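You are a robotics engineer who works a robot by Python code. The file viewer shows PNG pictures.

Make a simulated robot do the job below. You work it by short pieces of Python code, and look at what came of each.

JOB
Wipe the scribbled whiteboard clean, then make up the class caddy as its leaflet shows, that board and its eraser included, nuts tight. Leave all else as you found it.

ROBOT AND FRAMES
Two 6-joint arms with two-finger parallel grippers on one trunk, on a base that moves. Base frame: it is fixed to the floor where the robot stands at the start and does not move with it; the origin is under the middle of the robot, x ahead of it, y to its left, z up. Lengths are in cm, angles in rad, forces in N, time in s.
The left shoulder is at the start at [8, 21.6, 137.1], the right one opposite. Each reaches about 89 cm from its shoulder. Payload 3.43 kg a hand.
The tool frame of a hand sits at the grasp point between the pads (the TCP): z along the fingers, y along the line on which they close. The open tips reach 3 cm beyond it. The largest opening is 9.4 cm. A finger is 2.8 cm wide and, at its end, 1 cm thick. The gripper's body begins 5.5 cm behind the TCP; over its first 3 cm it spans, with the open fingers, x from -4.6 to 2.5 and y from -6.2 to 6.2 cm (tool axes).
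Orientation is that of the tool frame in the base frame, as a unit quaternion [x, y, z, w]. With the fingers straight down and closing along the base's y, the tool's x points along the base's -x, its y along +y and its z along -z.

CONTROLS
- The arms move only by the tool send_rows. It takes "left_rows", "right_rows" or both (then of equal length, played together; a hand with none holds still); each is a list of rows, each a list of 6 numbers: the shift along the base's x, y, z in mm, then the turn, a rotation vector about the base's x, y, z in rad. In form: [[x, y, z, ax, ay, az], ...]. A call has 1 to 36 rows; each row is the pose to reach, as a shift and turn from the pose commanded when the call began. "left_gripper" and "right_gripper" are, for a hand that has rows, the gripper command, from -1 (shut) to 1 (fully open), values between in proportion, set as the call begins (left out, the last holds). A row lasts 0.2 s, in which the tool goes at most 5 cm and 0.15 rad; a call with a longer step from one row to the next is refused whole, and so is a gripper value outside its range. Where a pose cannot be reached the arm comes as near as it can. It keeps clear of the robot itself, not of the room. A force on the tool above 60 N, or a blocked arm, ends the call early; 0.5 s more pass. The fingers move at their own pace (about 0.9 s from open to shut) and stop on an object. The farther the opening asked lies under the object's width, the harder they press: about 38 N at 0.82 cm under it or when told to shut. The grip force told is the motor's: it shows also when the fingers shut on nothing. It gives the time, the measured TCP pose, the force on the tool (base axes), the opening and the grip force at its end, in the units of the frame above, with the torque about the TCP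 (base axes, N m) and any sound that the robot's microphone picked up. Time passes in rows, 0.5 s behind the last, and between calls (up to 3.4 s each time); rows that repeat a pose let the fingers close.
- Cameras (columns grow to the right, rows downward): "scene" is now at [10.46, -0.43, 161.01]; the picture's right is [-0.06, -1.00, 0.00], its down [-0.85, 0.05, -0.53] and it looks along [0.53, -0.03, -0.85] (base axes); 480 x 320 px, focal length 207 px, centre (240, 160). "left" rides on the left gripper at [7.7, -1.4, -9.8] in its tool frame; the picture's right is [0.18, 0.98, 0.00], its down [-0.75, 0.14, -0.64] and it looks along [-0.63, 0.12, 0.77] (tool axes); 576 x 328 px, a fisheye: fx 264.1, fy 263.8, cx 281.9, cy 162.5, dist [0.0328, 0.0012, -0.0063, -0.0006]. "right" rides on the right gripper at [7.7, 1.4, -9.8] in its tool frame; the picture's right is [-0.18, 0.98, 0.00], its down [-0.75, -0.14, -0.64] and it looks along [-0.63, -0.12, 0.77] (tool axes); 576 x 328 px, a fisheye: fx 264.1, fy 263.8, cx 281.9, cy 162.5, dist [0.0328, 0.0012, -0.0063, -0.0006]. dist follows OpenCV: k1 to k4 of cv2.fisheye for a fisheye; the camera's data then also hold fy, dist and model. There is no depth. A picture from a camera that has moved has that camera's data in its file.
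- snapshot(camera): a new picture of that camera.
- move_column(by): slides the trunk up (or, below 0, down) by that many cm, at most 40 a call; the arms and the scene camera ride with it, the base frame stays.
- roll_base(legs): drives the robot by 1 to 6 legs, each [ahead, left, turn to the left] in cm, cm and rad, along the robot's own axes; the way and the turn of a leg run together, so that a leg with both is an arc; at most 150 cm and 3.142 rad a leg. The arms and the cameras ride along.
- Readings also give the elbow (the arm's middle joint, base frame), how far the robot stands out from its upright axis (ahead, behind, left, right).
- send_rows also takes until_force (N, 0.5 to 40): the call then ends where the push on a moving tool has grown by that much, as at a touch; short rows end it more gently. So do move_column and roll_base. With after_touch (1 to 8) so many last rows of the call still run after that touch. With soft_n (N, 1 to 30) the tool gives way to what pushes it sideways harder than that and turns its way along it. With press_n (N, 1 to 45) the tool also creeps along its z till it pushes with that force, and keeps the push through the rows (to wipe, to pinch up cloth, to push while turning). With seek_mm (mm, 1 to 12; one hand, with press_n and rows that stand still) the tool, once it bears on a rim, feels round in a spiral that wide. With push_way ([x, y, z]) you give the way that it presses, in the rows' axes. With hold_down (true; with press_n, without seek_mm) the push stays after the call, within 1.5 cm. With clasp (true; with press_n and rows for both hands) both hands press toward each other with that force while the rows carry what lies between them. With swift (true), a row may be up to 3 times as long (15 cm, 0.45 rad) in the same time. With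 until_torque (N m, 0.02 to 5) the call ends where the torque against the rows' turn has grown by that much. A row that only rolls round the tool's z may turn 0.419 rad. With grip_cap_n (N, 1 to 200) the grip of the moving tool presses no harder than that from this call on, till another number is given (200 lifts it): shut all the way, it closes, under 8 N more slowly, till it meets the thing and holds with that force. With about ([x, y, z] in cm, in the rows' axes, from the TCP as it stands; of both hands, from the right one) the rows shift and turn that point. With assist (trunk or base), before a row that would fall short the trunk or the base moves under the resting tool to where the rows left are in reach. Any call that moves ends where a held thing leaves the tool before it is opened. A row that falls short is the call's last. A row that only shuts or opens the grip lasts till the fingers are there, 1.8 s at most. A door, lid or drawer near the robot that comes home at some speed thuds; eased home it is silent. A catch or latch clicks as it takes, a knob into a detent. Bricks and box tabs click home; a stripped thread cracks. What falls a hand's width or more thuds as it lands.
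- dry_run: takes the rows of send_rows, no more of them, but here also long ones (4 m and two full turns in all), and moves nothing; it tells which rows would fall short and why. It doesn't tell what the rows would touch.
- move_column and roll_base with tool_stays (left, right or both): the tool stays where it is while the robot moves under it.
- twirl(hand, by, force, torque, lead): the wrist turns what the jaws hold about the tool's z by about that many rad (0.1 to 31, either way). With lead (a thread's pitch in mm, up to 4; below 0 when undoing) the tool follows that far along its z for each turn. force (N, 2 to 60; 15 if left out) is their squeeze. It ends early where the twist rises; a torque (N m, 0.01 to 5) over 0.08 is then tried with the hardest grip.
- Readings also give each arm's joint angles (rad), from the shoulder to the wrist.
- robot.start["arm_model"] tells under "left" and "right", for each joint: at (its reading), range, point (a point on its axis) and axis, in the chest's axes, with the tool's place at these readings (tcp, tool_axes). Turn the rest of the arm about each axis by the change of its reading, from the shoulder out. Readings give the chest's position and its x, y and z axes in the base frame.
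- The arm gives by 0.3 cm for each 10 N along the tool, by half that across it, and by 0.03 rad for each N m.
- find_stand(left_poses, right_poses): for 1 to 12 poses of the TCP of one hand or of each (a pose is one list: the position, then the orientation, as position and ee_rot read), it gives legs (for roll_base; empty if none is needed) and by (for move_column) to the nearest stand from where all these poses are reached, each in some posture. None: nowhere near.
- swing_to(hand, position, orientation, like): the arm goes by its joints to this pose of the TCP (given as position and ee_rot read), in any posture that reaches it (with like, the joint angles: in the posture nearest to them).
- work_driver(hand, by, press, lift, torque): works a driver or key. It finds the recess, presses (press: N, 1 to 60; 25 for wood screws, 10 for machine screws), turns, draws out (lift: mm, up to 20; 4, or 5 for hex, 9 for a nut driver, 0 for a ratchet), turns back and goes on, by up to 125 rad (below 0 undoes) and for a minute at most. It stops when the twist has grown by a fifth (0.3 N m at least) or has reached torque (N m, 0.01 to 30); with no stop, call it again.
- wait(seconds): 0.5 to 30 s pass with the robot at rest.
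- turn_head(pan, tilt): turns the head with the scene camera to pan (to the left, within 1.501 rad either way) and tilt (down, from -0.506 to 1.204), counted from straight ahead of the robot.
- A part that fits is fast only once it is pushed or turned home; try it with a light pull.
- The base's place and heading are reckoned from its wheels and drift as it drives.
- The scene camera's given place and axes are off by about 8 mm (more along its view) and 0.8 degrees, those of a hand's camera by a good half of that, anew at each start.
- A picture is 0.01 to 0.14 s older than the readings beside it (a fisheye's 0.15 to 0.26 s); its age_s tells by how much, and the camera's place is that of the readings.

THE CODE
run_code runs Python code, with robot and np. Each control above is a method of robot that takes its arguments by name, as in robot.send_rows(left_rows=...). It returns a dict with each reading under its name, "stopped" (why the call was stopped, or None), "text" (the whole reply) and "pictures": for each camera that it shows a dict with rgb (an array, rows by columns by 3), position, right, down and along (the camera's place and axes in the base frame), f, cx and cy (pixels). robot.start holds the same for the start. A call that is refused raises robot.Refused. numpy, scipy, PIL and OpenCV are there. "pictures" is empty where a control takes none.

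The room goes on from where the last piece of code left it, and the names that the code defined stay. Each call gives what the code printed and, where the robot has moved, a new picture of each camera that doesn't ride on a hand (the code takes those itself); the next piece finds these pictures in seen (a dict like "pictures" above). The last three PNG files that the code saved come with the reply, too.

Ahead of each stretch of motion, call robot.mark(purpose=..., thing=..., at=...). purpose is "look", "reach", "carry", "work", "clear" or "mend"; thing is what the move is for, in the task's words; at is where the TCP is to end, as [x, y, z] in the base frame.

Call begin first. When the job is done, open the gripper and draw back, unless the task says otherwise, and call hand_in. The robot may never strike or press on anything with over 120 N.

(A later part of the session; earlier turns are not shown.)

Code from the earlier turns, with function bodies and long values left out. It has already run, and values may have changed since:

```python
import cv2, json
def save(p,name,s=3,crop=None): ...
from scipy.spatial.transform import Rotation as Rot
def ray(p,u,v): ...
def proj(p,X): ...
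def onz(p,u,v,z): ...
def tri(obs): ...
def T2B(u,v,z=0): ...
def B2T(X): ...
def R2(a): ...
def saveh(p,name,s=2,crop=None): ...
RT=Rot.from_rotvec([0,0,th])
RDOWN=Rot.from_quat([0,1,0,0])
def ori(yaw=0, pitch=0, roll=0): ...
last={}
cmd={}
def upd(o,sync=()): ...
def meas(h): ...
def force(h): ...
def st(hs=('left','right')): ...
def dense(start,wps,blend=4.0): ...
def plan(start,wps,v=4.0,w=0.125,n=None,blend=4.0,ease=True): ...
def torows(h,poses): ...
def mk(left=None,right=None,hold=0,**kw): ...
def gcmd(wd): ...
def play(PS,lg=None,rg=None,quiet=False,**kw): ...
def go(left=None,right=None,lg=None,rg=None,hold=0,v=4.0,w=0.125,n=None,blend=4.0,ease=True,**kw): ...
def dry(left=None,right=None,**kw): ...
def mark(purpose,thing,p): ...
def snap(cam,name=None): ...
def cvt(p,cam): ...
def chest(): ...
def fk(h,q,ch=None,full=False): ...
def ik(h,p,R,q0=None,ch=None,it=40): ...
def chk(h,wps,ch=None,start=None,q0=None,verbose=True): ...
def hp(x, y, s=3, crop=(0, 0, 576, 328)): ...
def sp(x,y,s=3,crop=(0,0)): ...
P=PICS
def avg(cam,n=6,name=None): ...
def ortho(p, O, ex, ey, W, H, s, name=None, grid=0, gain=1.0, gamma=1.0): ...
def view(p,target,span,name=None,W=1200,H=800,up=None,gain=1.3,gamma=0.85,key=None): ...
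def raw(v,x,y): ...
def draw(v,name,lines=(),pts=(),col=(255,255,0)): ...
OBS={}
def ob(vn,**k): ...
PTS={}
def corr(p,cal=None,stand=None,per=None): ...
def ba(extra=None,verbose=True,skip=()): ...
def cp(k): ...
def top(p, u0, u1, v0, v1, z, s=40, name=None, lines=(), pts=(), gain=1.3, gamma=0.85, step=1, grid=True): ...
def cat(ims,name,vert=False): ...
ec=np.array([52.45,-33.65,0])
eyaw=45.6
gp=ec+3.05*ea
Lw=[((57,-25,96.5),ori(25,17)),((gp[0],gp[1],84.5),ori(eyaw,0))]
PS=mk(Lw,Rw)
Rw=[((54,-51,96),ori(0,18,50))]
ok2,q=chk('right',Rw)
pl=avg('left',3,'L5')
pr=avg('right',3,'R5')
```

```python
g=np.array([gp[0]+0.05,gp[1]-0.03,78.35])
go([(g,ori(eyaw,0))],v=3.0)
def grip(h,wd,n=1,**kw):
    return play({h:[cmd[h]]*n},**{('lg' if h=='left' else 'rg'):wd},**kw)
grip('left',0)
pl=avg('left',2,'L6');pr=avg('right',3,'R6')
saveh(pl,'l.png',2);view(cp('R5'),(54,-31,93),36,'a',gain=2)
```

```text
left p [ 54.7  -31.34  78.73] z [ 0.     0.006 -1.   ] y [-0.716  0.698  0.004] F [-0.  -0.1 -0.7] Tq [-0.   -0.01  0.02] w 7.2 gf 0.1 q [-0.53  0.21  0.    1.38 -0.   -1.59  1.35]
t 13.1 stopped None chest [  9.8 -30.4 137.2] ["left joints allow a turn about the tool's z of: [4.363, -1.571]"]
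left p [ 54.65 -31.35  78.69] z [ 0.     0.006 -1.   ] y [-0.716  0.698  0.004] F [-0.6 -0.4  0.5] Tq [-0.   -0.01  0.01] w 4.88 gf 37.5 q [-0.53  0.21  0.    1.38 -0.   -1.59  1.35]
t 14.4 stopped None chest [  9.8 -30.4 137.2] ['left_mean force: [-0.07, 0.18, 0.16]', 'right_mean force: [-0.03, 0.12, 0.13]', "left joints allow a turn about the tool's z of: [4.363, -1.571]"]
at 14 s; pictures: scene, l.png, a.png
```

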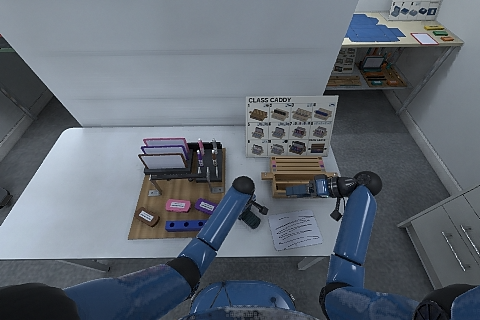

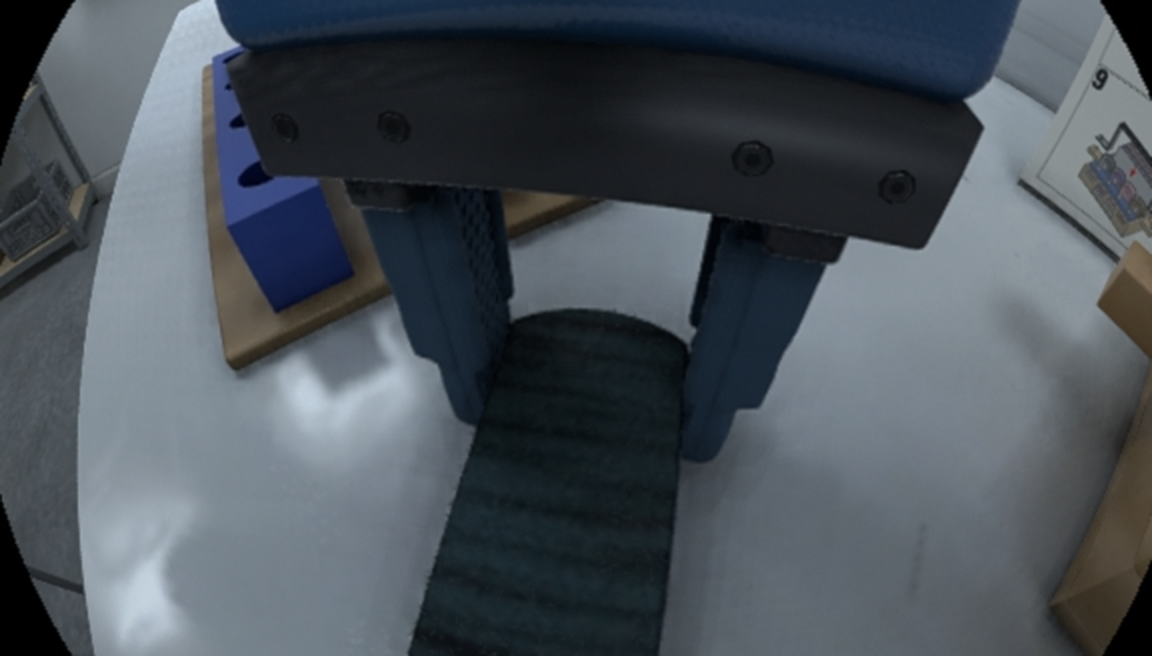

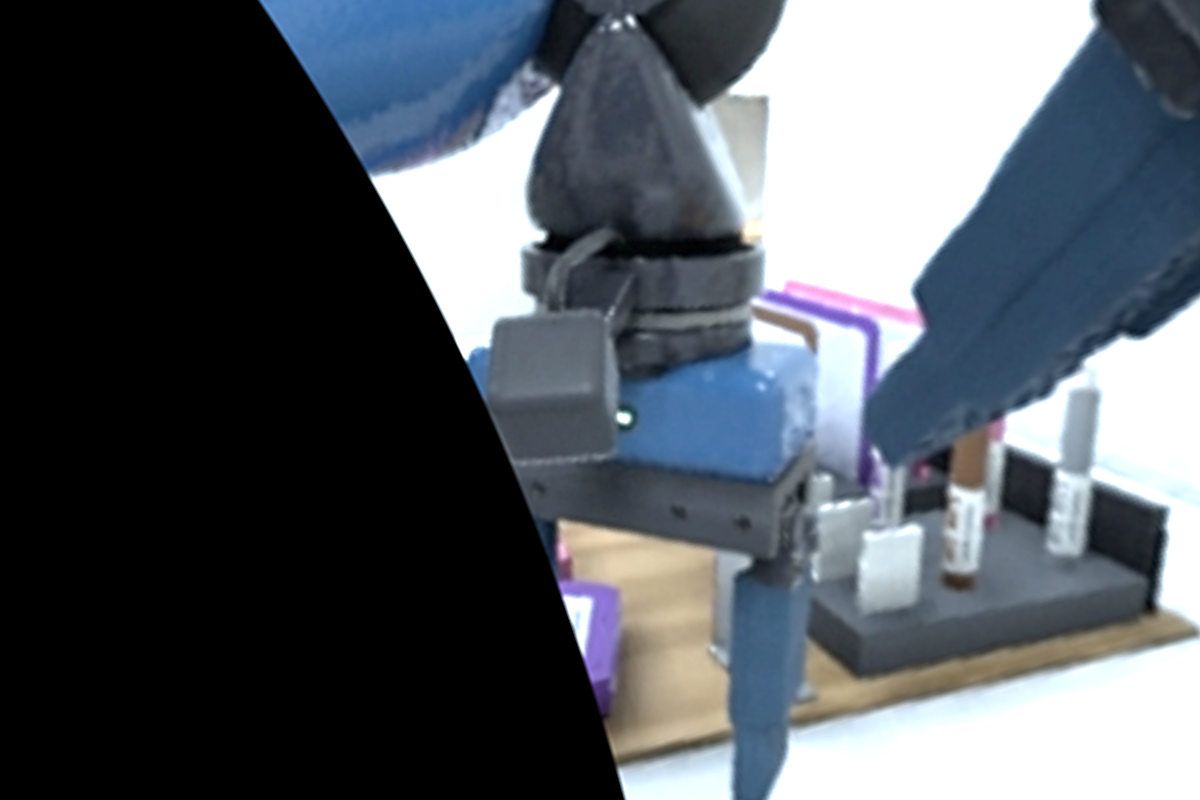

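```python
_go=go
def sync(*hs):
    for h in hs or ('left','right'): cmd[h]=meas(h)
def go(left=None,right=None,free=True,**kw):
    if free: sync(*[h for h,w in (('left',left),('right',right)) if w is not None])
    return _go(left,right,**kw)
sync()
Lw=[((54.6,-31.2,85),ori(40,0,-5)),((53.1,-31,97),ori(0,0,-90))]
Rw=[((53,-50,96),ori(0,16,56)),((49.85,-42,97),ori(0,0,90))]
assert chk('left',Lw)[0] and chk('right',Rw)[0]
mark('carry','eraser, to pass it to the right hand felt down',(53.1,-31,97))
go(Lw,Rw)
pl=avg('left',3,'L7');pr=avg('right',3,'R7');ps=avg('scene',3,'S7')
saveh(pl,'l.png',2);saveh(pr,'r.png',2);view(cp('S7'),(51,-34,97),50,'a',gain=1.6,W=1500,H=800)
```

```text
left err 0.0 margin/joint/row (np.float64(0.31), 5, 2) q [-0.02 -0.01  0.    1.58  1.57 -1.53 -0.01] elbow [ 21.  -9. 101.] wrist [ 53. -11.  97.]
right err 0.0 margin/joint/row (np.float64(0.07), 5, 2) q [ 0.29 -0.04  0.    1.6   1.57 -1.88 -0.  ] elbow [ 20. -53. 101.] wrist [ 50. -62.  97.]
left p [ 53.03 -30.95  96.93] z [-0.003 -1.     0.005] y [-0.002 -0.005 -1.   ] F [-0.2  0.9 -0.1] Tq [ 0.01 -0.02  0.04] w 4.88 gf 37.7 q [-0.02 -0.01  0.    1.57  1.58 -1.53 -0.01]
right p [ 49.87 -41.98  96.97] z [0.003 1.    0.005] y [-0.002 -0.005  1.   ] F [ 0.4 -0.1  0.1] Tq [-0.   -0.01 -0.01] w 7.2 gf 0.0 q [ 0.29 -0.04  0.    1.6   1.57 -1.88 -0.01]
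t 18.3 stopped None chest [  9.8 -30.4 137.2] ["left joints allow a turn about the tool's z of: [2.967, -2.967]", "right joints allow a turn about the tool's z of: [2.967, -2.967]"]
at 18 s; pictures: scene, l.png, r.png, a.png
```

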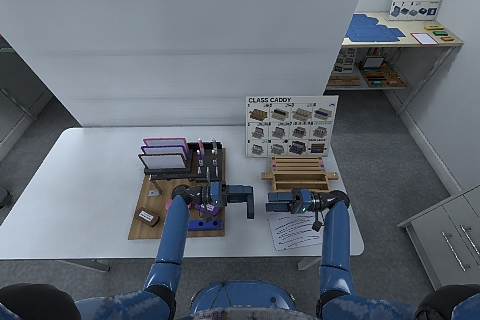

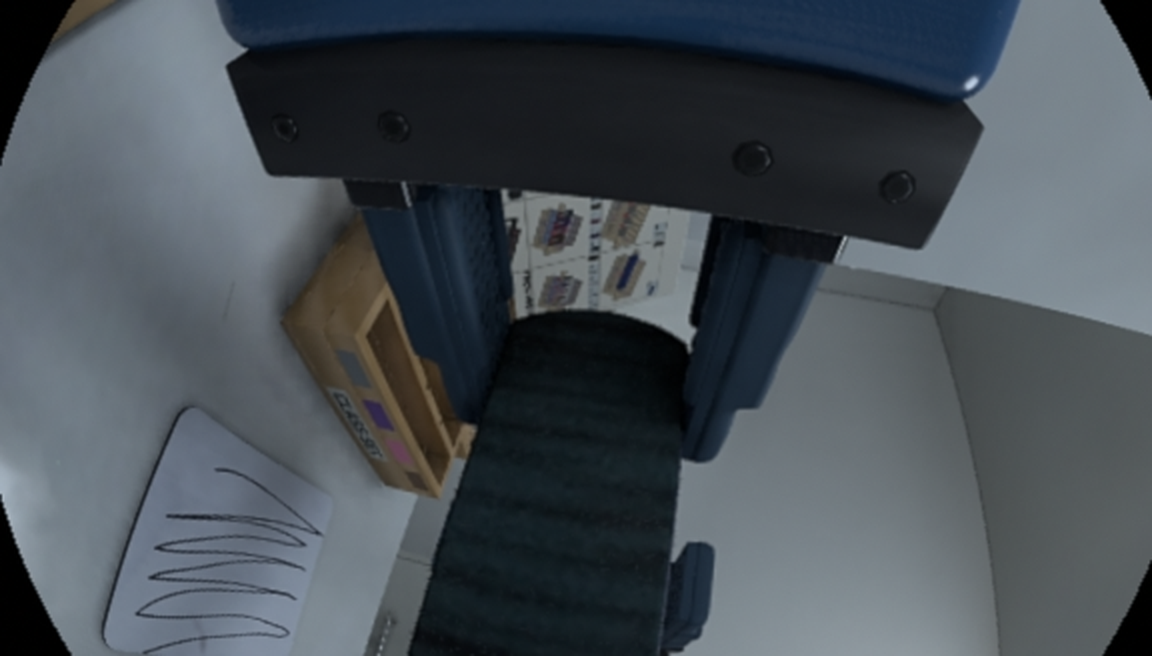

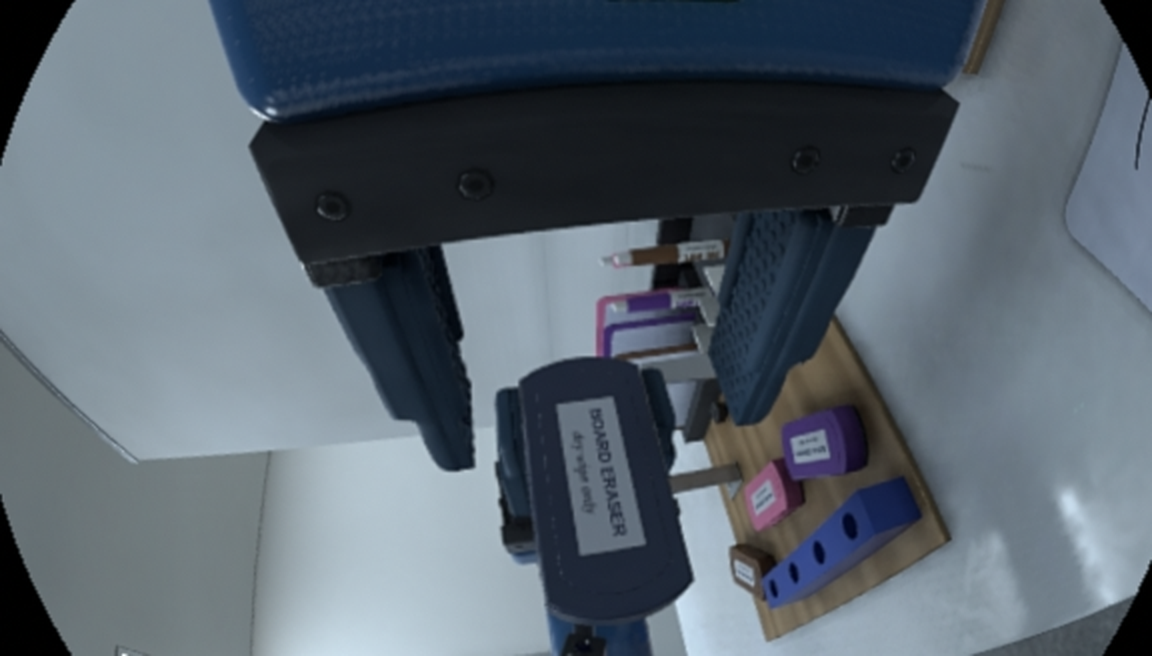

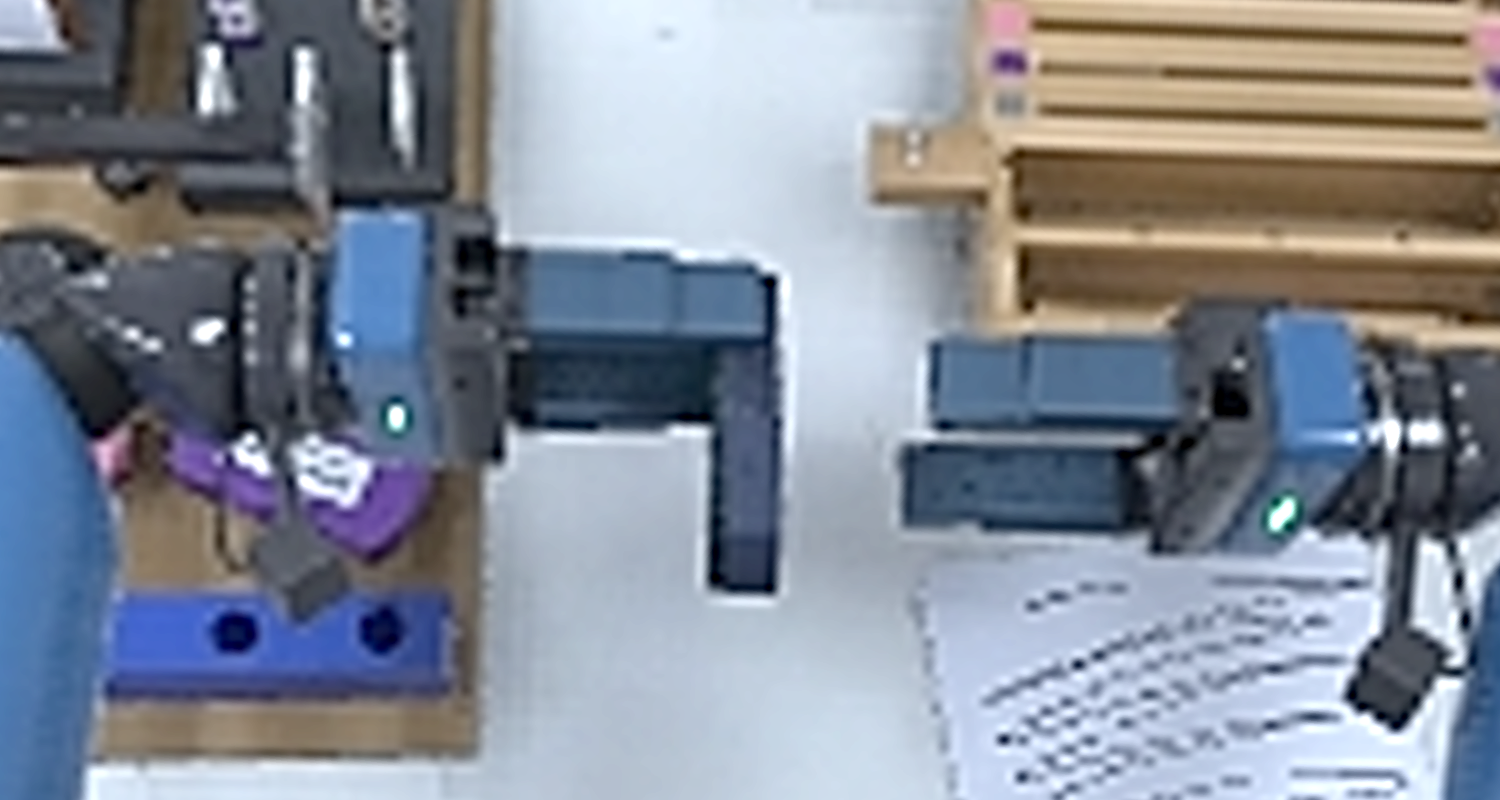

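```python
mark('reach','eraser, from the left hand',(49.8,-35.9,96.95))
go(right=[((49.8,-35.9,96.95),ori(0,0,90))],v=3.0)
grip('right',0)
st()
top(cp('L7'),35,60,-68,-40,75.3,40,'a',gain=1.8)
```

```text
right p [ 49.78 -35.69  96.92] z [0.003 1.    0.003] y [-0.004 -0.003  1.   ] F [-0.1  0.1  0.8] Tq [0.02 0.03 0.  ] w 7.2 gf 0.1 q [ 0.11 -0.08  0.    1.64  1.57 -1.7  -0.  ]
t 19.7 stopped None chest [  9.8 -30.4 137.2] ["right joints allow a turn about the tool's z of: [2.967, -2.967]"]
right p [ 49.73 -35.71  96.9 ] z [ 0.001  1.    -0.003] y [0.003 0.003 1.   ] F [-0.9 -0.   0.6] Tq [-0.01 -0.01  0.03] w 4.86 gf 37.9 q [ 0.11 -0.08  0.    1.65  1.57 -1.7   0.  ]
t 21.1 stopped None chest [  9.8 -30.4 137.2] ['left_mean force: [0.43, 0.26, -0.54]', 'right_mean force: [-0.15, -0.16, 0.29]', "right joints allow a turn about the tool's z of: [2.967, -2.967]"]
left p [ 53.16 -31.11  96.95] z [ 0.002 -1.     0.006] y [-0.001 -0.006 -1.   ] F [ 0.7  0.5 -1.1] Tq [ 0.02 -0.04  0.08] w 4.88 gf 37.9 q [-0.02 -0.01  0.    1.58  1.57 -1.52 -0.  ]
right p [ 49.73 -35.71  96.9 ] z [ 0.001  1.    -0.003] y [0.003 0.003 1.   ] F [-0.9 -0.   0.6] Tq [-0.01 -0.01  0.03] w 4.86 gf 37.9 q [ 0.11 -0.08  0.    1.65  1.57 -1.7   0.  ]
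t 21.1 stopped None chest [  9.8 -30.4 137.2] ['left_mean force: [0.43, 0.26, -0.54]', 'right_mean force: [-0.15, -0.16, 0.29]', "right joints allow a turn about the tool's z of: [2.967, -2.967]"]
at 21 s; pictures: scene, a.png
```

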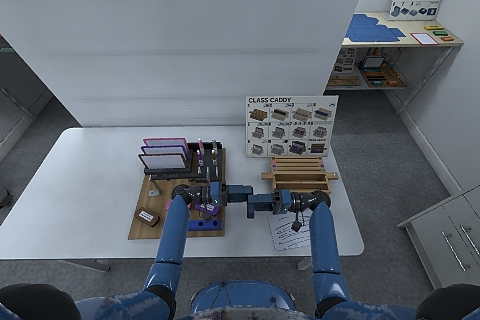

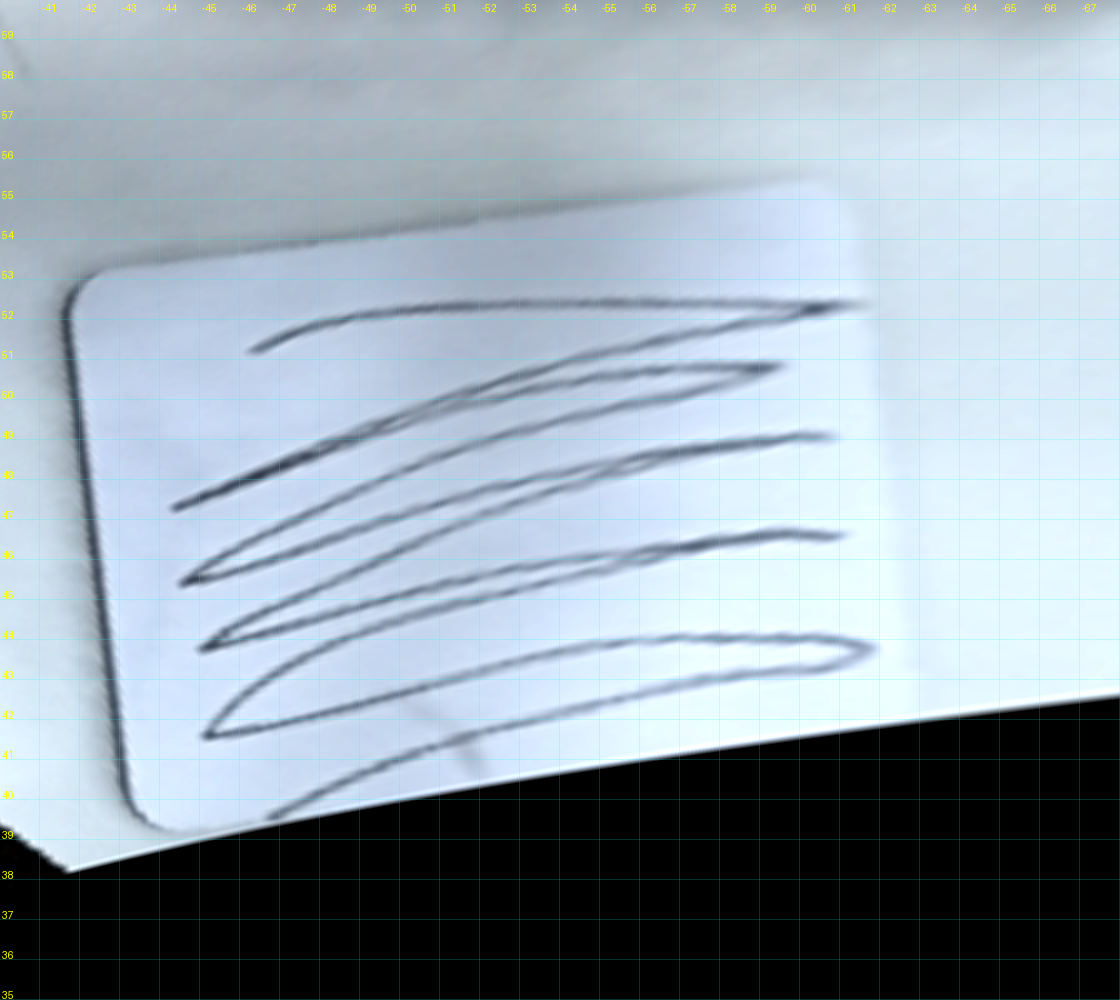

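```python
# nominal mounts, to read the resting TCP pose from a picture
def Mof(p): return np.array([p['right'],p['down'],p['along']]).T
MNT={}
for h,k in (('left','L0'),('right','R0')):
    pt=B2T(robot.start[h+'_position']);Rt=RT.inv()*Rot.from_quat(robot.start[h+'_ee_rot'])
    MNT[h]=(Rt.inv().apply(P[k]['position']-pt),Rt.inv()*Rot.from_matrix(Mof(P[k])))
    print(MNT[h][0],MNT[h][1].as_matrix().T)
def tcp_of(p):
    t,Rm=MNT[p['cam']];R=Rot.from_matrix(Mof(p))*Rm.inv();return p['position']-R.apply(t),R
for k in ('L2','L3','L4','L5','L6','L7','R2','R3','R5','R6','R7'):
    a=tcp_of(P[k]);b=P[k]['tcp'];print(k,a[0].round(2),(a[0]-b[0]).round(2),(a[1]*b[1].inv()).as_rotvec().round(4))
for h in ('left','right'): print(h,tcp_of(snap(h))[0],meas(h)[0])
Lp=np.array([PTS[n] for n in ('lx1','lx2','lx3','lx4','lnut','leafL')]);lc=Lp.mean(0);ln=np.linalg.svd(Lp-lc)[2][2];print(lc,ln,(Lp-lc)@ln)
```

```text
[ 7.737 -1.465 -9.86 ] [[ 0.187  0.982  0.   ]
 [-0.754  0.143 -0.641]
 [-0.63   0.119  0.767]]
[ 7.582  1.435 -9.605] [[-0.183  0.983 -0.001]
 [-0.753 -0.14  -0.643]
 [-0.633 -0.117  0.766]]
L2 [ 53.38 -15.39  89.55] [-0.12 -0.06 -0.08] [ 0.001 -0.001 -0.001]
L3 [ 54.34 -15.15  91.32] [0.16 0.01 0.05] [ 0.002 -0.    -0.001]
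L4 [ 64.22 -12.96 103.21] [0.11 0.01 0.1 ] [ 0.001  0.    -0.001]
L5 [ 54.7  -31.23  84.63] [ 0.08  0.1  -0.18] [ 0.001 -0.001 -0.004]
L6 [ 54.72 -31.25  78.65] [ 0.07  0.1  -0.04] [-0.001  0.002 -0.004]
L7 [ 53.21 -31.15  96.85] [ 0.18 -0.2  -0.08] [-0.    -0.003  0.001]
R2 [ 66.81 -56.15  92.13] [-0.16  0.05  0.12] [-0.001  0.003 -0.   ]
R3 [ 69.84 -54.02  99.96] [-0.14 -0.06 -0.14] [ 0.001  0.003 -0.   ]
R5 [ 53.94 -51.17  95.96] [-0.02 -0.12 -0.03] [-0.001  0.003  0.001]
R6 [ 53.94 -51.18  95.96] [-0.02 -0.12 -0.02] [-0.001  0.003  0.   ]
R7 [ 49.84 -42.29  96.79] [-0.03 -0.32 -0.18] [0.    0.    0.003]
left [ 53.208 -31.219  96.962] [ 53.16  -31.113  96.95 ]
right [ 49.659 -35.954  96.932] [ 49.731 -35.706  96.9  ]
[ 89.887 -48.006  84.686] [ 0.881 -0.01  -0.473] [-0.571 -0.049  0.051  0.229  0.1    0.241]
at 21 s; pictures: none, as the robot has not moved
```

```python
def orth(M): a,_,b=np.linalg.svd(M);return a@b
MNT['left']=(np.array([7.68,-1.44,-9.77]),Rot.from_matrix(orth(np.array([[0.185,0.9827,0],[-0.7535,0.1415,-0.642],[-0.6315,0.118,0.7665]]).T)))
MNT['right']=(np.array([7.68,1.44,-9.77]),Rot.from_matrix(orth(np.array([[-0.185,0.9827,0],[-0.7535,-0.1415,-0.642],[-0.6315,-0.118,0.7665]]).T)))
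def now(h): return tcp_of(snap(h))
def sync(*hs):
    for h in hs or ('left','right'): cmd[h]=now(h)
NRM={}
for n in 'hR hL nut2 pu1 pu2 pu3 pu4 pi1 pi2 pi3 pi4 bh1 bh2 bh3 bh4 stkG stkPu stkPi stkB fpFL fpBL fpFR fpBR mpFL mpFR mpBL mpBR g1 g2 g3 s4R s1L s2L s3L s4L speck sgL sgR'.split(): NRM[n]=np.array([0,0,1.])
LN=np.array([-0.90,0.005,0.436])
for n in 'lnut lx1 lx2 lx3 lx4'.split(): NRM[n]=LN
def patch(p,X,N,half,res):
    ex=np.cross(N,[0,1,0]);ex/=np.linalg.norm(ex);ey=np.cross(N,ex)
    a=np.arange(-half,half+1)*res;G=X+a[None,:,None]*ex+a[:,None,None]*ey
    uv=proj(p,G.reshape(-1,3)).reshape(len(a),len(a),2).astype(np.float32)
    H,W=p['rgb'].shape[:2];c=uv[half,half]
    if not(5<c[0]<W-5 and 5<c[1]<H-5) or (X-p['position'])@p['along']<2: return None,ex,ey
    return cv2.remap(p['rgb'],uv[...,0],uv[...,1],cv2.INTER_CUBIC,borderMode=cv2.BORDER_REPLICATE).astype(np.float32),ex,ey
def onplane(p,uv,X,N):
    o,d=ray(p,*uv);return o+d*((X-o)@N)/(d@N)
def pxsize(p,X,N):
    d=X-p['position'];r=np.linalg.norm(d);return r/p['f'],abs(d@N)/r
def match(n,k,search=1.0,thr=0.88,X=None):
    X=PTS[n] if X is None else X;N=NRM[n];q=cp(k);sq,cq=pxsize(q,X,N)
    if cq<0.3: return None
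    best=None
    for r_ in OBS[n]:
        if r_==k or P[r_]['cam']=='scene': continue
        p=cp(r_);s_,c_=pxsize(p,X,N)
        if c_<0.3: continue
        ps_=max(sq/cq**0.5,s_/c_**0.5);res=ps_/2.5;half=16;sr=int(search/res)+2
        X0=onplane(p,OBS[n][r_],X,N)
        T,ex,ey=patch(p,X0,N,half,res);I,_,_=patch(q,X0,N,half+sr,res)
        if T is None or I is None: continue
        T=cv2.GaussianBlur(T,(0,0),1.5);I=cv2.GaussianBlur(I,(0,0),1.5)
        if T.std(axis=(0,1)).mean()<2: continue
        C=cv2.matchTemplate(I,T,cv2.TM_CCOEFF_NORMED);j,i=np.unravel_index(C.argmax(),C.shape)
        if not(0<i<2*sr and 0<j<2*sr): continue
        dx=0.5*(C[j,i-1]-C[j,i+1])/(C[j,i-1]-2*C[j,i]+C[j,i+1]);dy=0.5*(C[j-1,i]-C[j+1,i])/(C[j-1,i]-2*C[j,i]+C[j+1,i])
        if best is None or C[j,i]>best[0]: best=(C[j,i],proj(q,X0+(i+dx-sr)*res*ex+(j+dy-sr)*res*ey)[0])
    if best and best[0]>thr: return tuple(best[1])
def auto(ks,names=None,**kw):
    for k in ks:
        c=[]
        for n in names or list(NRM):
            if n in PTS and k not in OBS[n]:
                m=match(n,k,**kw)
                if m: OBS[n][k]=m;c.append(n)
        print(k,len(c),end='; ')
    print()
def seed(k,O,ex,ey,W,H,pre,n=30,s=12):
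    p=cp(k);im=cv2.cvtColor(ortho(p,O,ex,ey,W,H,s),cv2.COLOR_RGB2GRAY);N=np.cross(ey,ex)
    if N@(p['position']-O)<0: N=-N
    c=cv2.goodFeaturesToTrack(im,n,0.03,2.0*s,blockSize=9)
    for i,(x,y) in enumerate(c[:,0]):
        X=np.array(O)+np.array(ex)*(x+.5)/s+np.array(ey)*(y+.5)/s;nm=f'{pre}{i}';PTS[nm]=X;NRM[nm]=N/np.linalg.norm(N);OBS[nm]={k:tuple(proj(p,X)[0])}
dn=np.array([-0.436,0,-0.9])
seed('L4',np.array([85.1,-35,75])-dn*24,(0,-1,0),dn,30,22,'LA',35)
seed('R3',np.array([85.1,-55,75])-dn*18,(0,-1,0),dn,19,15,'LB',15)
seed('R5',np.array([61.6,-46,80.7]),(-0.0227,-1,0),(0,0,-1),23,5.4,'CF',14)
for n in ('fpBR','sgL','sgR'):
    k='R2';PTS[n]=onz(cp(k),*OBS[n][k],81.0)
allp=['L0','L2','L3','L4','L5','L6','L7','R0','R2','R3','R5','R7','S5','S7']
auto(allp,search=1.3)
ba()
```

```text
L0 3; L2 42; L3 33; L4 14; L5 14; L6 3; L7 23; R0 38; R2 3; R3 25; R5 15; R7 11; S5 65; S7 62; 
L0 14 rms 0.31 [('pu4', [-0.4, -1.3])]
L2 61 rms 0.15 []
L3 73 rms 0.4 [('d3f', [-0.6, -3.8]), ('bh3', [-0.3, -1.7])]
L4 76 rms 0.17 []
L5 14 rms 0.87 [('pu4', [3.4, 2.6])]
L6 3 rms 0.14 []
L7 23 rms 1.3 [('LA24', [-4.6, -7.3])]
R0 56 rms 0.25 []
R2 28 rms 1.2 [('LA17', [-8.6, 1.4])]
R3 46 rms 0.21 []
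R5 24 rms 0.26 [('fpFL', [1.0, -0.9])]
R7 11 rms 0.62 [('pu4', [-1.7, 2.2])]
S2 11 rms 0.24 []
S4 18 rms 0.22 []
S5 65 rms 0.15 []
S7 62 rms 0.17 []
{'left': array([ 0.315, -0.09 ,  0.229,  0.005, -0.009,  0.002]), 'right': array([ 0.408,  0.001, -0.269, -0.003,  0.004, -0.009]), 'scene': array([-0.294, -0.48 ,  0.271, -0.004, -0.008,  0.006])} {0: array([-0.044, -1.318, -0.013])}
at 21 s; pictures: none, as the robot has not moved
```

```python
def prune(th_=1.5):
    for n in OBS:
        if n in PTS and len(OBS[n])>=2:
            for k in list(OBS[n]):
                if np.linalg.norm(proj(cp(k),PTS[n])[0]-OBS[n][k])>th_: del OBS[n][k];print('drop',n,k,end='; ')
prune()
def toolpic(k,cal=False):
    # the picture with its pose in the tool frame
    p=dict(P[k] if isinstance(k,str) else k);t,Rm=MNT[p['cam']];M=Rm.as_matrix();p.update(position=t,right=M[:,0],down=M[:,1],along=M[:,2],stand=-1)
    return corr(p) if cal else p
for k,nm in (('L4','a'),('R3','b')):
    P['T'+k]=toolpic(k)
    view(P['T'+k],(1.5,0,-2.5),17,nm,W=1500,H=1200,up=np.array([0,0,-1.]),gain=2.2,gamma=0.7)
```

```text
drop d3f L3; drop pu4 L5; drop pu4 R7; drop bh3 L3; drop LA17 R2; drop LA24 L7;
at 21 s; pictures: a.png, b.png
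```

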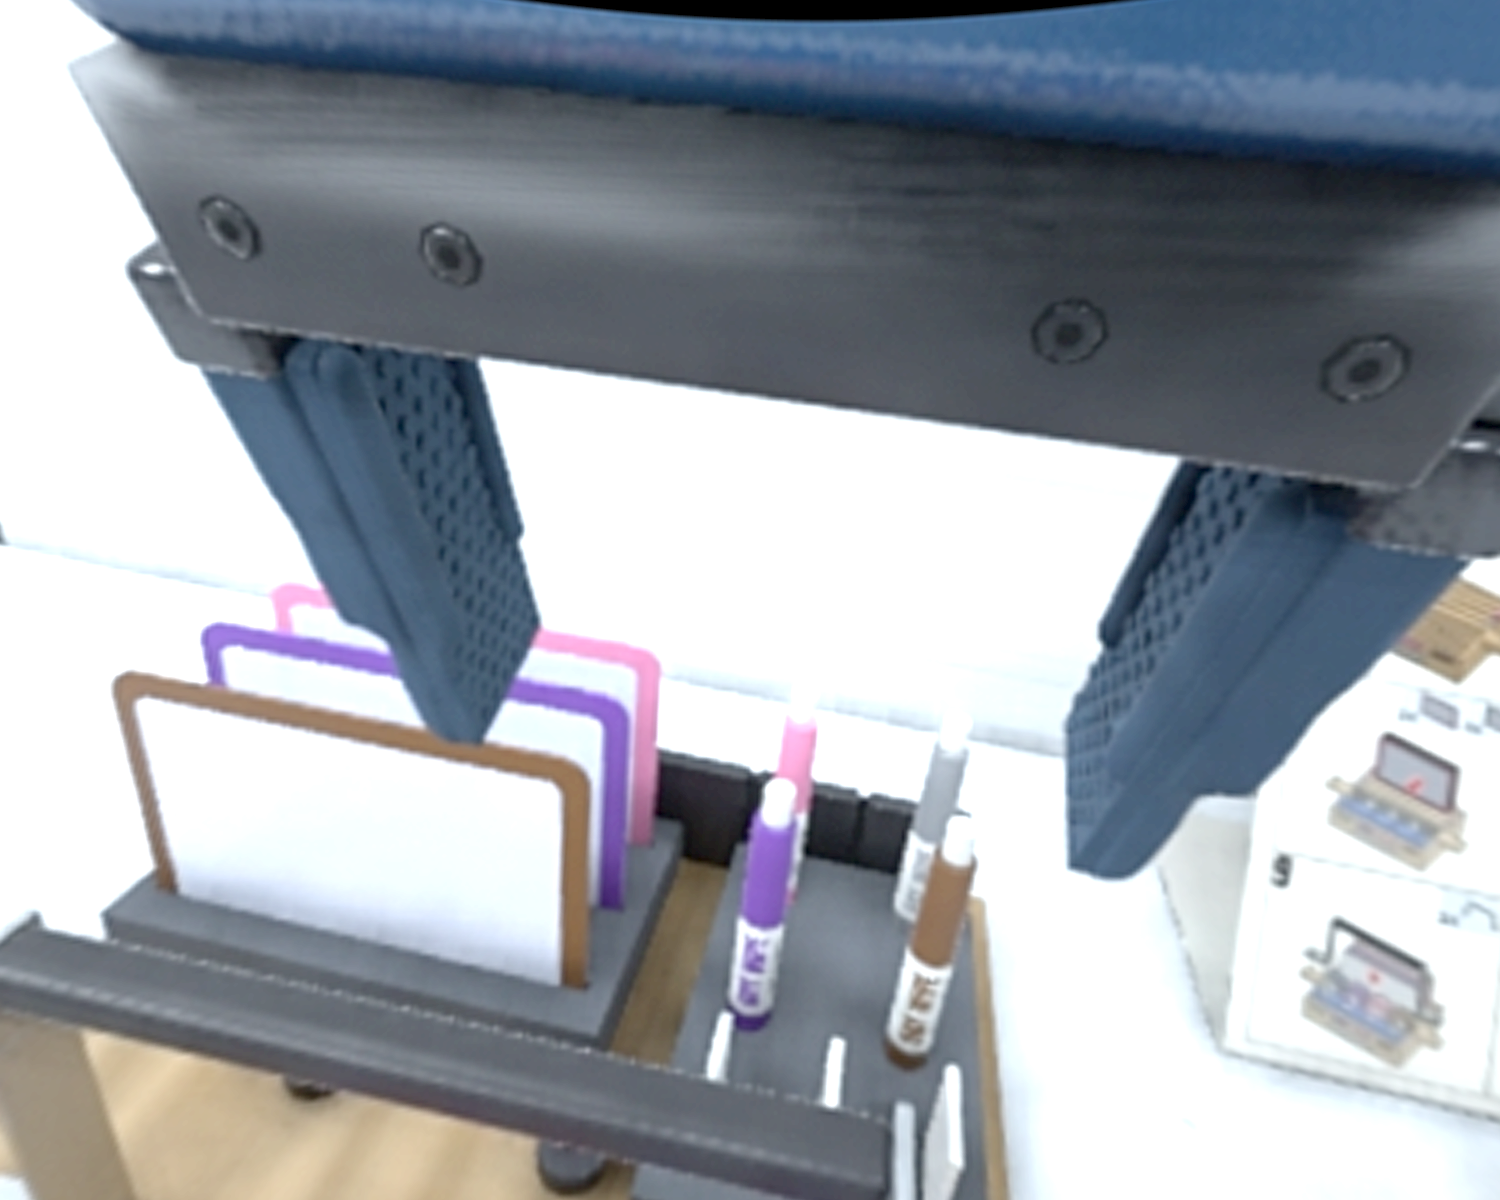

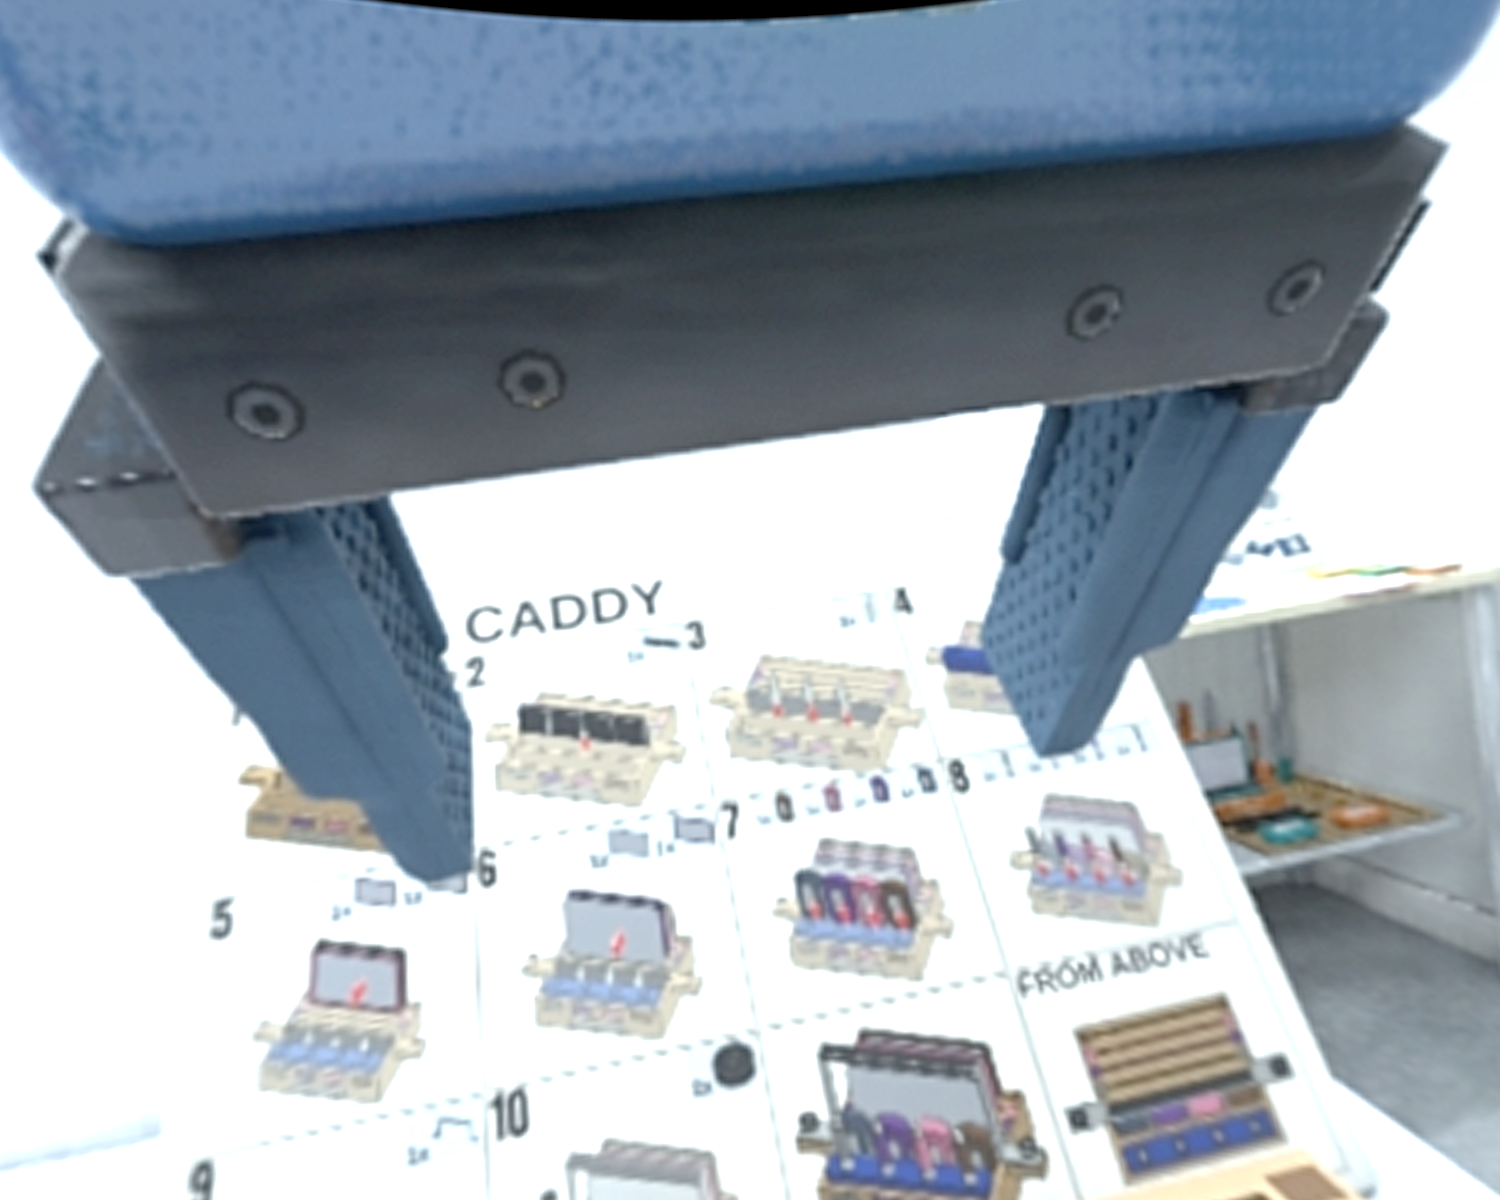

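```python
ob('a',Tso_p=(229,228),Tsi_p=(451,255),Tsi_m=(1069,331),Tso_m=(1366,369),Ttn_p=(482,741),Ttf_p=(540,626),Ttn_m=(1069,868),Ttf_m=(1066,722),Trc_p=(204,318),Trc_m=(1415,489))
ob('b',Tso_p=(265,411),Tsi_p=(532,379),Tsi_m=(1096,312),Tso_m=(1296,288),Ttn_p=(472,873),Ttf_p=(471,722),Ttn_m=(1041,755),Ttf_m=(982,640),Trc_p=(210,515),Trc_m=(1327,363))
RIM='stkG stkPu stkPi stkB fpFL fpBL fpFR mpFL mpFR mpBL mpBR g1 g2 g3 s4R s1L s2L s3L s4L cFL cBL cBR'.split()
def extra(X,cal):
    r=[]
    for n in ('Tso','Tsi','Ttn','Ttf','Trc'):
        r+=list((X[n+'_p']-X[n+'_m']*[1,-1,1])/0.02)
    r+=[(X['Tso_p'][0]-X['Tsi_p'][0])/0.02,(X['Tso_p'][2]-X['Tsi_p'][2])/0.02]
    a,b=X['Ttn_p'],X['Ttf_p']
    r+=[(a[0]+b[0])/0.05,(a[0]-1.3)/0.1,(a[2]-b[2])/0.04,(a[2]-2.97)/0.07,(a[1]-b[1])/0.03,(a[1]-4.71)/0.07]
    z=np.array([X[n][2] for n in RIM if n in X]);r+=list((z-z.mean())/0.04)
    return r
ba(extra)
for n in PTS:
    if n[0]=='T' or n in 'speck leafL cadFLb g1 g2 g3 stkG hR nut2 stR d3b mgray mpink studL'.split(): print(n,PTS[n].round(2))
cat([top(cp(k),35,60,-68,-40,75.3,25,gain=1.6) for k in ('L7','R5','S5')],'a')
```

```text
L0 14 rms 0.15 []
L2 61 rms 0.15 []
L3 71 rms 0.18 []
L4 76 rms 0.15 []
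L5 13 rms 0.25 []
L6 3 rms 0.06 []
L7 22 rms 0.22 []
R0 56 rms 0.26 []
R2 27 rms 0.26 []
R3 46 rms 0.17 []
R5 24 rms 0.25 []
R7 10 rms 0.14 []
S2 11 rms 0.23 []
S4 18 rms 0.22 []
S5 65 rms 0.14 []
S7 62 rms 0.17 []
TL4 10 rms 0.31 []
TR3 10 rms 0.56 [('Ttf_p', [-0.1, -2.1])]
{'left': array([ 0.213, -0.16 ,  0.197,  0.004, -0.007,  0.001]), 'right': array([ 0.361,  0.003, -0.258, -0.003,  0.005, -0.011]), 'scene': array([-0.331, -0.44 ,  0.349, -0.004, -0.007,  0.004])} {0: array([ 0.045, -1.404, -0.013])}
mgray [ 84.04 -18.49  90.29]
mpink [ 84.58 -12.15  89.95]
stR [ 89.26 -20.94  82.07]
d3b [ 74.3  -19.7   82.45]
speck [ 80.39 -31.27  75.08]
hR [ 65.78 -21.12  76.21]
nut2 [71.63 -6.97 77.34]
cadFLb [ 61.54 -44.99  75.34]
leafL [ 84.52 -33.64  75.26]
stkG [ 72.66 -46.32  81.26]
studL [ 70.07 -41.73  82.93]
g1 [ 66.32 -51.48  81.25]
g2 [ 66.12 -57.21  81.23]
g3 [ 66.03 -62.84  81.25]
Tso_p [ 2.39  4.   -6.45]
Tsi_p [ 2.39  2.19 -6.45]
Tsi_m [ 2.39 -2.18 -6.45]
Tso_m [ 2.38 -3.99 -6.44]
Ttn_p [1.33 4.82 2.94]
Ttf_p [-1.34  4.82  2.93]
Ttn_m [ 1.33 -4.83  2.93]
Ttf_m [-1.33 -4.83  2.93]
Trc_p [ 2.36  4.73 -5.59]
Trc_m [ 2.37 -4.74 -5.6 ]
at 21 s; pictures: none, as the robot has not moved
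```

View /workdir/runs/start0/a.png

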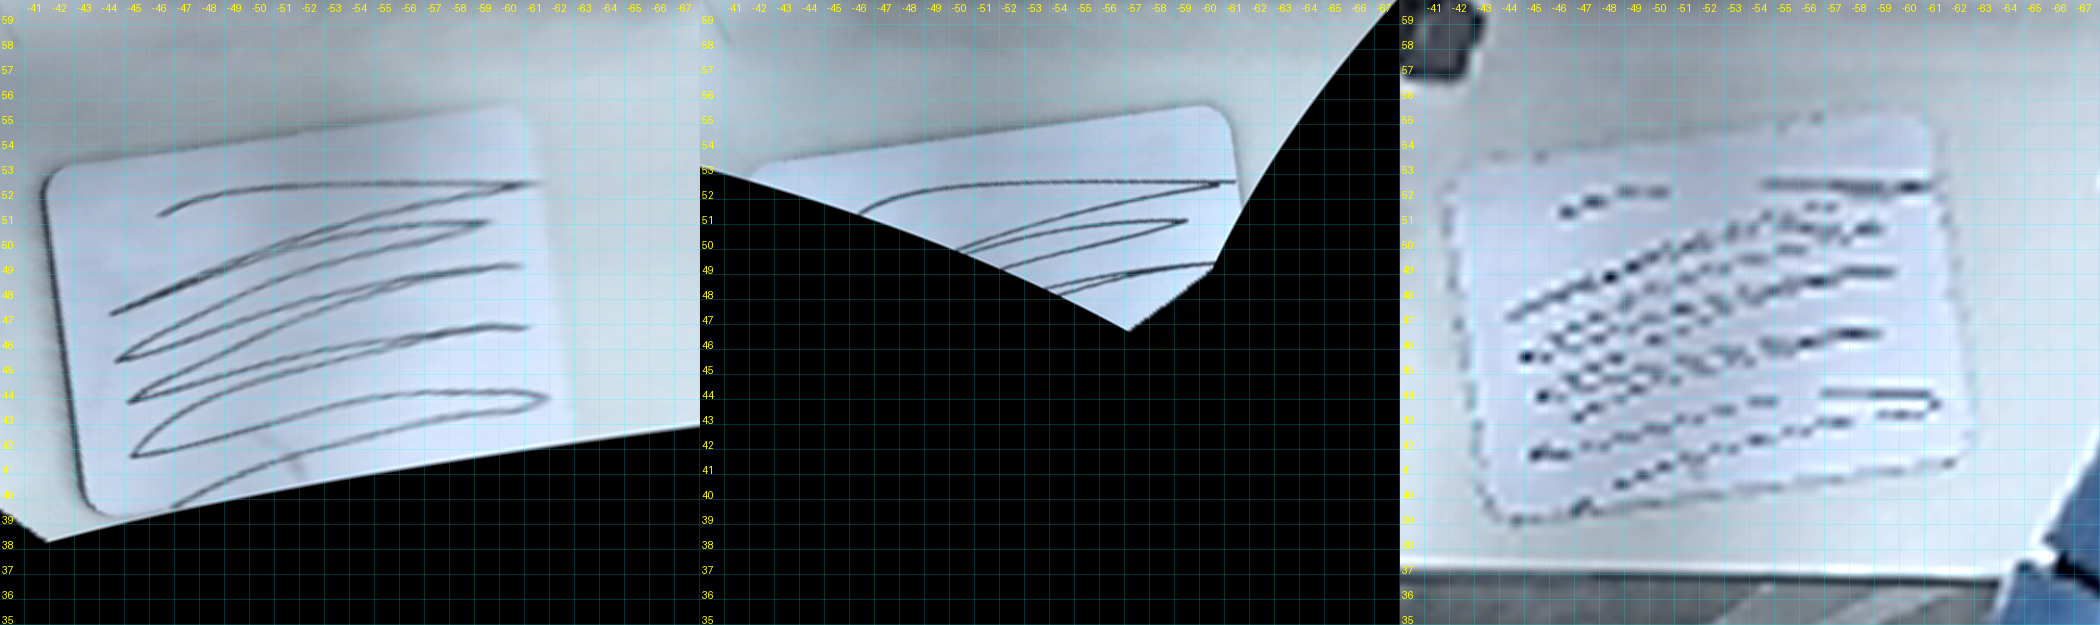

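```python
def boxpts(lo,hi,d=0.7):
    ax=[np.linspace(a,b,max(2,int(np.ceil((b-a)/d))+1)) for a,b in zip(lo,hi)]
    G=np.array(np.meshgrid(*ax,indexing='ij')).reshape(3,-1).T
    m=np.any(np.isclose(G,lo)|np.isclose(G,hi),axis=1);return G[m]
def sph(c,r,n=120):
    i=np.arange(n)+.5;z=1-2*i/n;a=i*2.39996;s=np.sqrt(1-z*z);return np.array(c)+r*np.c_[s*np.cos(a),s*np.sin(a),z]
def hand(h,w):
    D={};sg=-1 if h=='left' else 1
    f=np.r_[boxpts((-1.35,w/2,0.3),(1.35,w/2+1.0,3),.5),boxpts((-1.4,w/2,-5.5),(1.4,w/2+1.6,0.3))];D['fing']=np.r_[f,f*[1,-1,1]]
    y=max(4.8,w/2+1.5);D['body']=np.r_[boxpts((-2.5,-y,-7.7),(2.5,y,-5.5)),boxpts((-2.4,-4.8,-10.7),(2.4,4.8,-7.7),1.2)]
    D['hump']=boxpts((-4.6,-2.2,-9),(-2.5,2.2,-5.5))
    D['cam']=np.r_[sph((8.5,sg*1.55,-10.8),2.3),boxpts((3,sg*1.5-.5,-12.6),(7.5,sg*1.5+.5,-11.6))]
    D['wrist']=np.r_[sph((0,0,-13.5),3.4),sph((0,0,-17),3.4),sph((0,0,-21),5.2,200)]
    return D
def bdist(X,B):
    c,hf,R=B;d=np.abs((X-c)@R)-hf;return np.linalg.norm(np.maximum(d,0),axis=1)+np.minimum(d.max(1),0)
def box(lo,hi,yaw=0):
    lo=np.array(lo,float);hi=np.array(hi,float);return ((lo+hi)/2,(hi-lo)/2,Rot.from_euler('z',yaw,degrees=True).as_matrix())
ENV={'table':box((36.9,-79,71),(107,66,75.15)),'tray':box((45,-23.3,75),(90.7,14,75.8)),'caddy':box((61.2,-70.0,75),(80.2,-45.1,81.25),-1.3),
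'earL':box((68.6,-45.2,79),(71.6,-40.1,83)),'earR':box((68,-75.2,79),(71,-70,83)),'wall':box((107,-60,0),(112,66,200)),
'block':box((47,-22.7,75),(50.7,0,79.9)),'hbar':box((63.8,-17.5,90.5),(66.6,6.5,93)),'hupR':box((64.3,-17.6,75),(67,-17,93)),'hupL':box((63.4,5.9,75),(66.2,6.5,93)),
'mrack':box((69.8,-21.8,75),(88,-9.7,78.2)),'brack':box((72.5,-7.7,75),(88,15,78.4)),'strip':box((88.3,-21,75),(89.4,2.5,82.1))}
c_=np.array([84.5,-55,75.2])-dn*14.2+np.array([.25,0,0]);ENV['leaflet']=(c_,np.array([.3,21.5,14.4]),np.array([-LN/np.linalg.norm(LN),[0,1,0],-dn]).T)
for n in ('mgray','mpink','mpurp','mbrown'):
    X=PTS[n];ENV[n]=box((X[0]-.8,X[1]-.8,76),(X[0]+.8,X[1]+.8,X[2]+.1))
ENV['boards']=box((75,-6.5,76),(86,14,91))
from scipy.spatial import cKDTree
def clear(PS,w={},held={},skip=(),lim=1.5,ch=None,q0={}):
    res={};n=len(next(iter(PS.values())));qs=dict(q0);bad=[]
    for k in range(n):
        cl={}
        for h in ('left','right'):
            p,R=PS[h][k] if h in PS else cmd[h]
            D=hand(h,w.get(h,last[h+'_gripper_width']))
            if h in held: D['held']=held[h]
            D={a:p+R.apply(X) for a,X in D.items()}
            qs[h],e,m,j=ik(h,p,R,qs.get(h),ch);_,_,pts,_=fk(h,qs[h],ch,True)
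            if h in PS and (e>0.1 or m<0.02): bad.append((h,k,round(float(e),1),round(float(m),2),j))
            D['fore']=np.concatenate([sph(pts[3]*(1-t)+pts[5]*t,5,60) for t in np.linspace(0,1,8)])
            cl[h]=np.concatenate(list(D.values()))
            if h in PS:
                for a,X in D.items():
                    for b,B in ENV.items():
                        if b in skip: continue
                        d=bdist(X,B).min()
                        if d<min(lim,res.get((h,a,b),(99,))[0]): res[(h,a,b)]=(round(float(d),2),k)
        d=cKDTree(cl['left']).query(cl['right'])[0].min()
        if d<min(6,res.get('hands',(99,))[0]): res['hands']=(round(float(d),2),k)
    print(n,'rows; near:',res,'| IK trouble:',bad[:4], '| q end',{h:qs[h].round(2).tolist() for h in PS})
    return qs
BO=np.array([38.95,-43.35,0]);ba_=np.radians(7.5);es=np.array([np.sin(ba_),-np.cos(ba_),0]);et=np.array([np.cos(ba_),np.sin(ba_),0])
def bd(s,t,z): return BO+s*es+t*et+np.array([0,0,z])
RH=ori(7.5,0,-35);hold=bd(1.1,12.7,75.45)-RH.apply([0,1.0,3.0]);RW=ori(97.5,0)
ER=boxpts((-5.6,-2.45,1.1),(5.0,2.45,3.4))
sync()
Lw=[((53.2,-26.5,96.5),ori(0,0,-88),2),(hold+[0,3,9],ori(5,0,-45))]
Rw=[((49.7,-41,96),ori(5,0,86),2),(bd(13,11.8,83.5),RW)]
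PS=mk(Lw,Rw);clear(PS,w={'left':7.2},held={'right':ER});print(hold)
```

```text
20 rows; near: {'hands': (0.87, 0)} | IK trouble: [('right', 3, 0.0, -0.03, 5), ('right', 4, 0.0, -0.09, 5), ('right', 5, 0.0, -0.13, 5), ('right', 6, 0.0, -0.17, 5)] | q end {'left': [-0.43, -0.0, 0.0, 1.72, 0.68, -1.31, 0.5], 'right': [0.05, -0.01, 0.0, 1.8, 0.0, -1.78, -1.78]}
[ 51.567 -41.889  78.481]
at 21 s; pictures: none, as the robot has not moved
```

```python
def ori2(spin=0,pitch=0,roll=0):
    return Rot.from_euler('y',-pitch,degrees=True)*Rot.from_euler('x',roll,degrees=True)*Rot.from_euler('z',spin,degrees=True)*RDOWN
Lw=[((53.2,-26.5,96.5),ori(0,0,-88),2),((52.5,-30,93),ori(3,0,-70)),(hold+[0,3,8],ori(5,0,-45))]
Rw=[((49.7,-39.5,96),ori2(0,0,84),2),((50.5,-44,89),ori2(40,12,42)),(bd(13,11.8,83.5),RW)]
PS=mk(Lw,Rw);clear(PS,w={'left':7.2},held={'right':ER})
PS2={h:ps[4:] for h,ps in PS.items()};clear(PS2,w={'left':7.2},held={'right':ER});
```

```text
22 rows; near: {'hands': (0.72, 0)} | IK trouble: [] | q end {'left': [-0.43, -0.0, 0.0, 1.69, 0.68, -1.29, 0.48], 'right': [0.05, -0.01, 0.0, 1.8, 0.0, -1.78, -1.78]}
18 rows; near: {'hands': (5.17, 7)} | IK trouble: [] | q end {'left': [-0.43, -0.0, 0.0, 1.69, 0.68, -1.29, 0.48], 'right': [0.05, -0.01, 0.0, 1.8, 0.0, -1.78, -1.78]}
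at 21 s; pictures: none, as the robot has not moved
```

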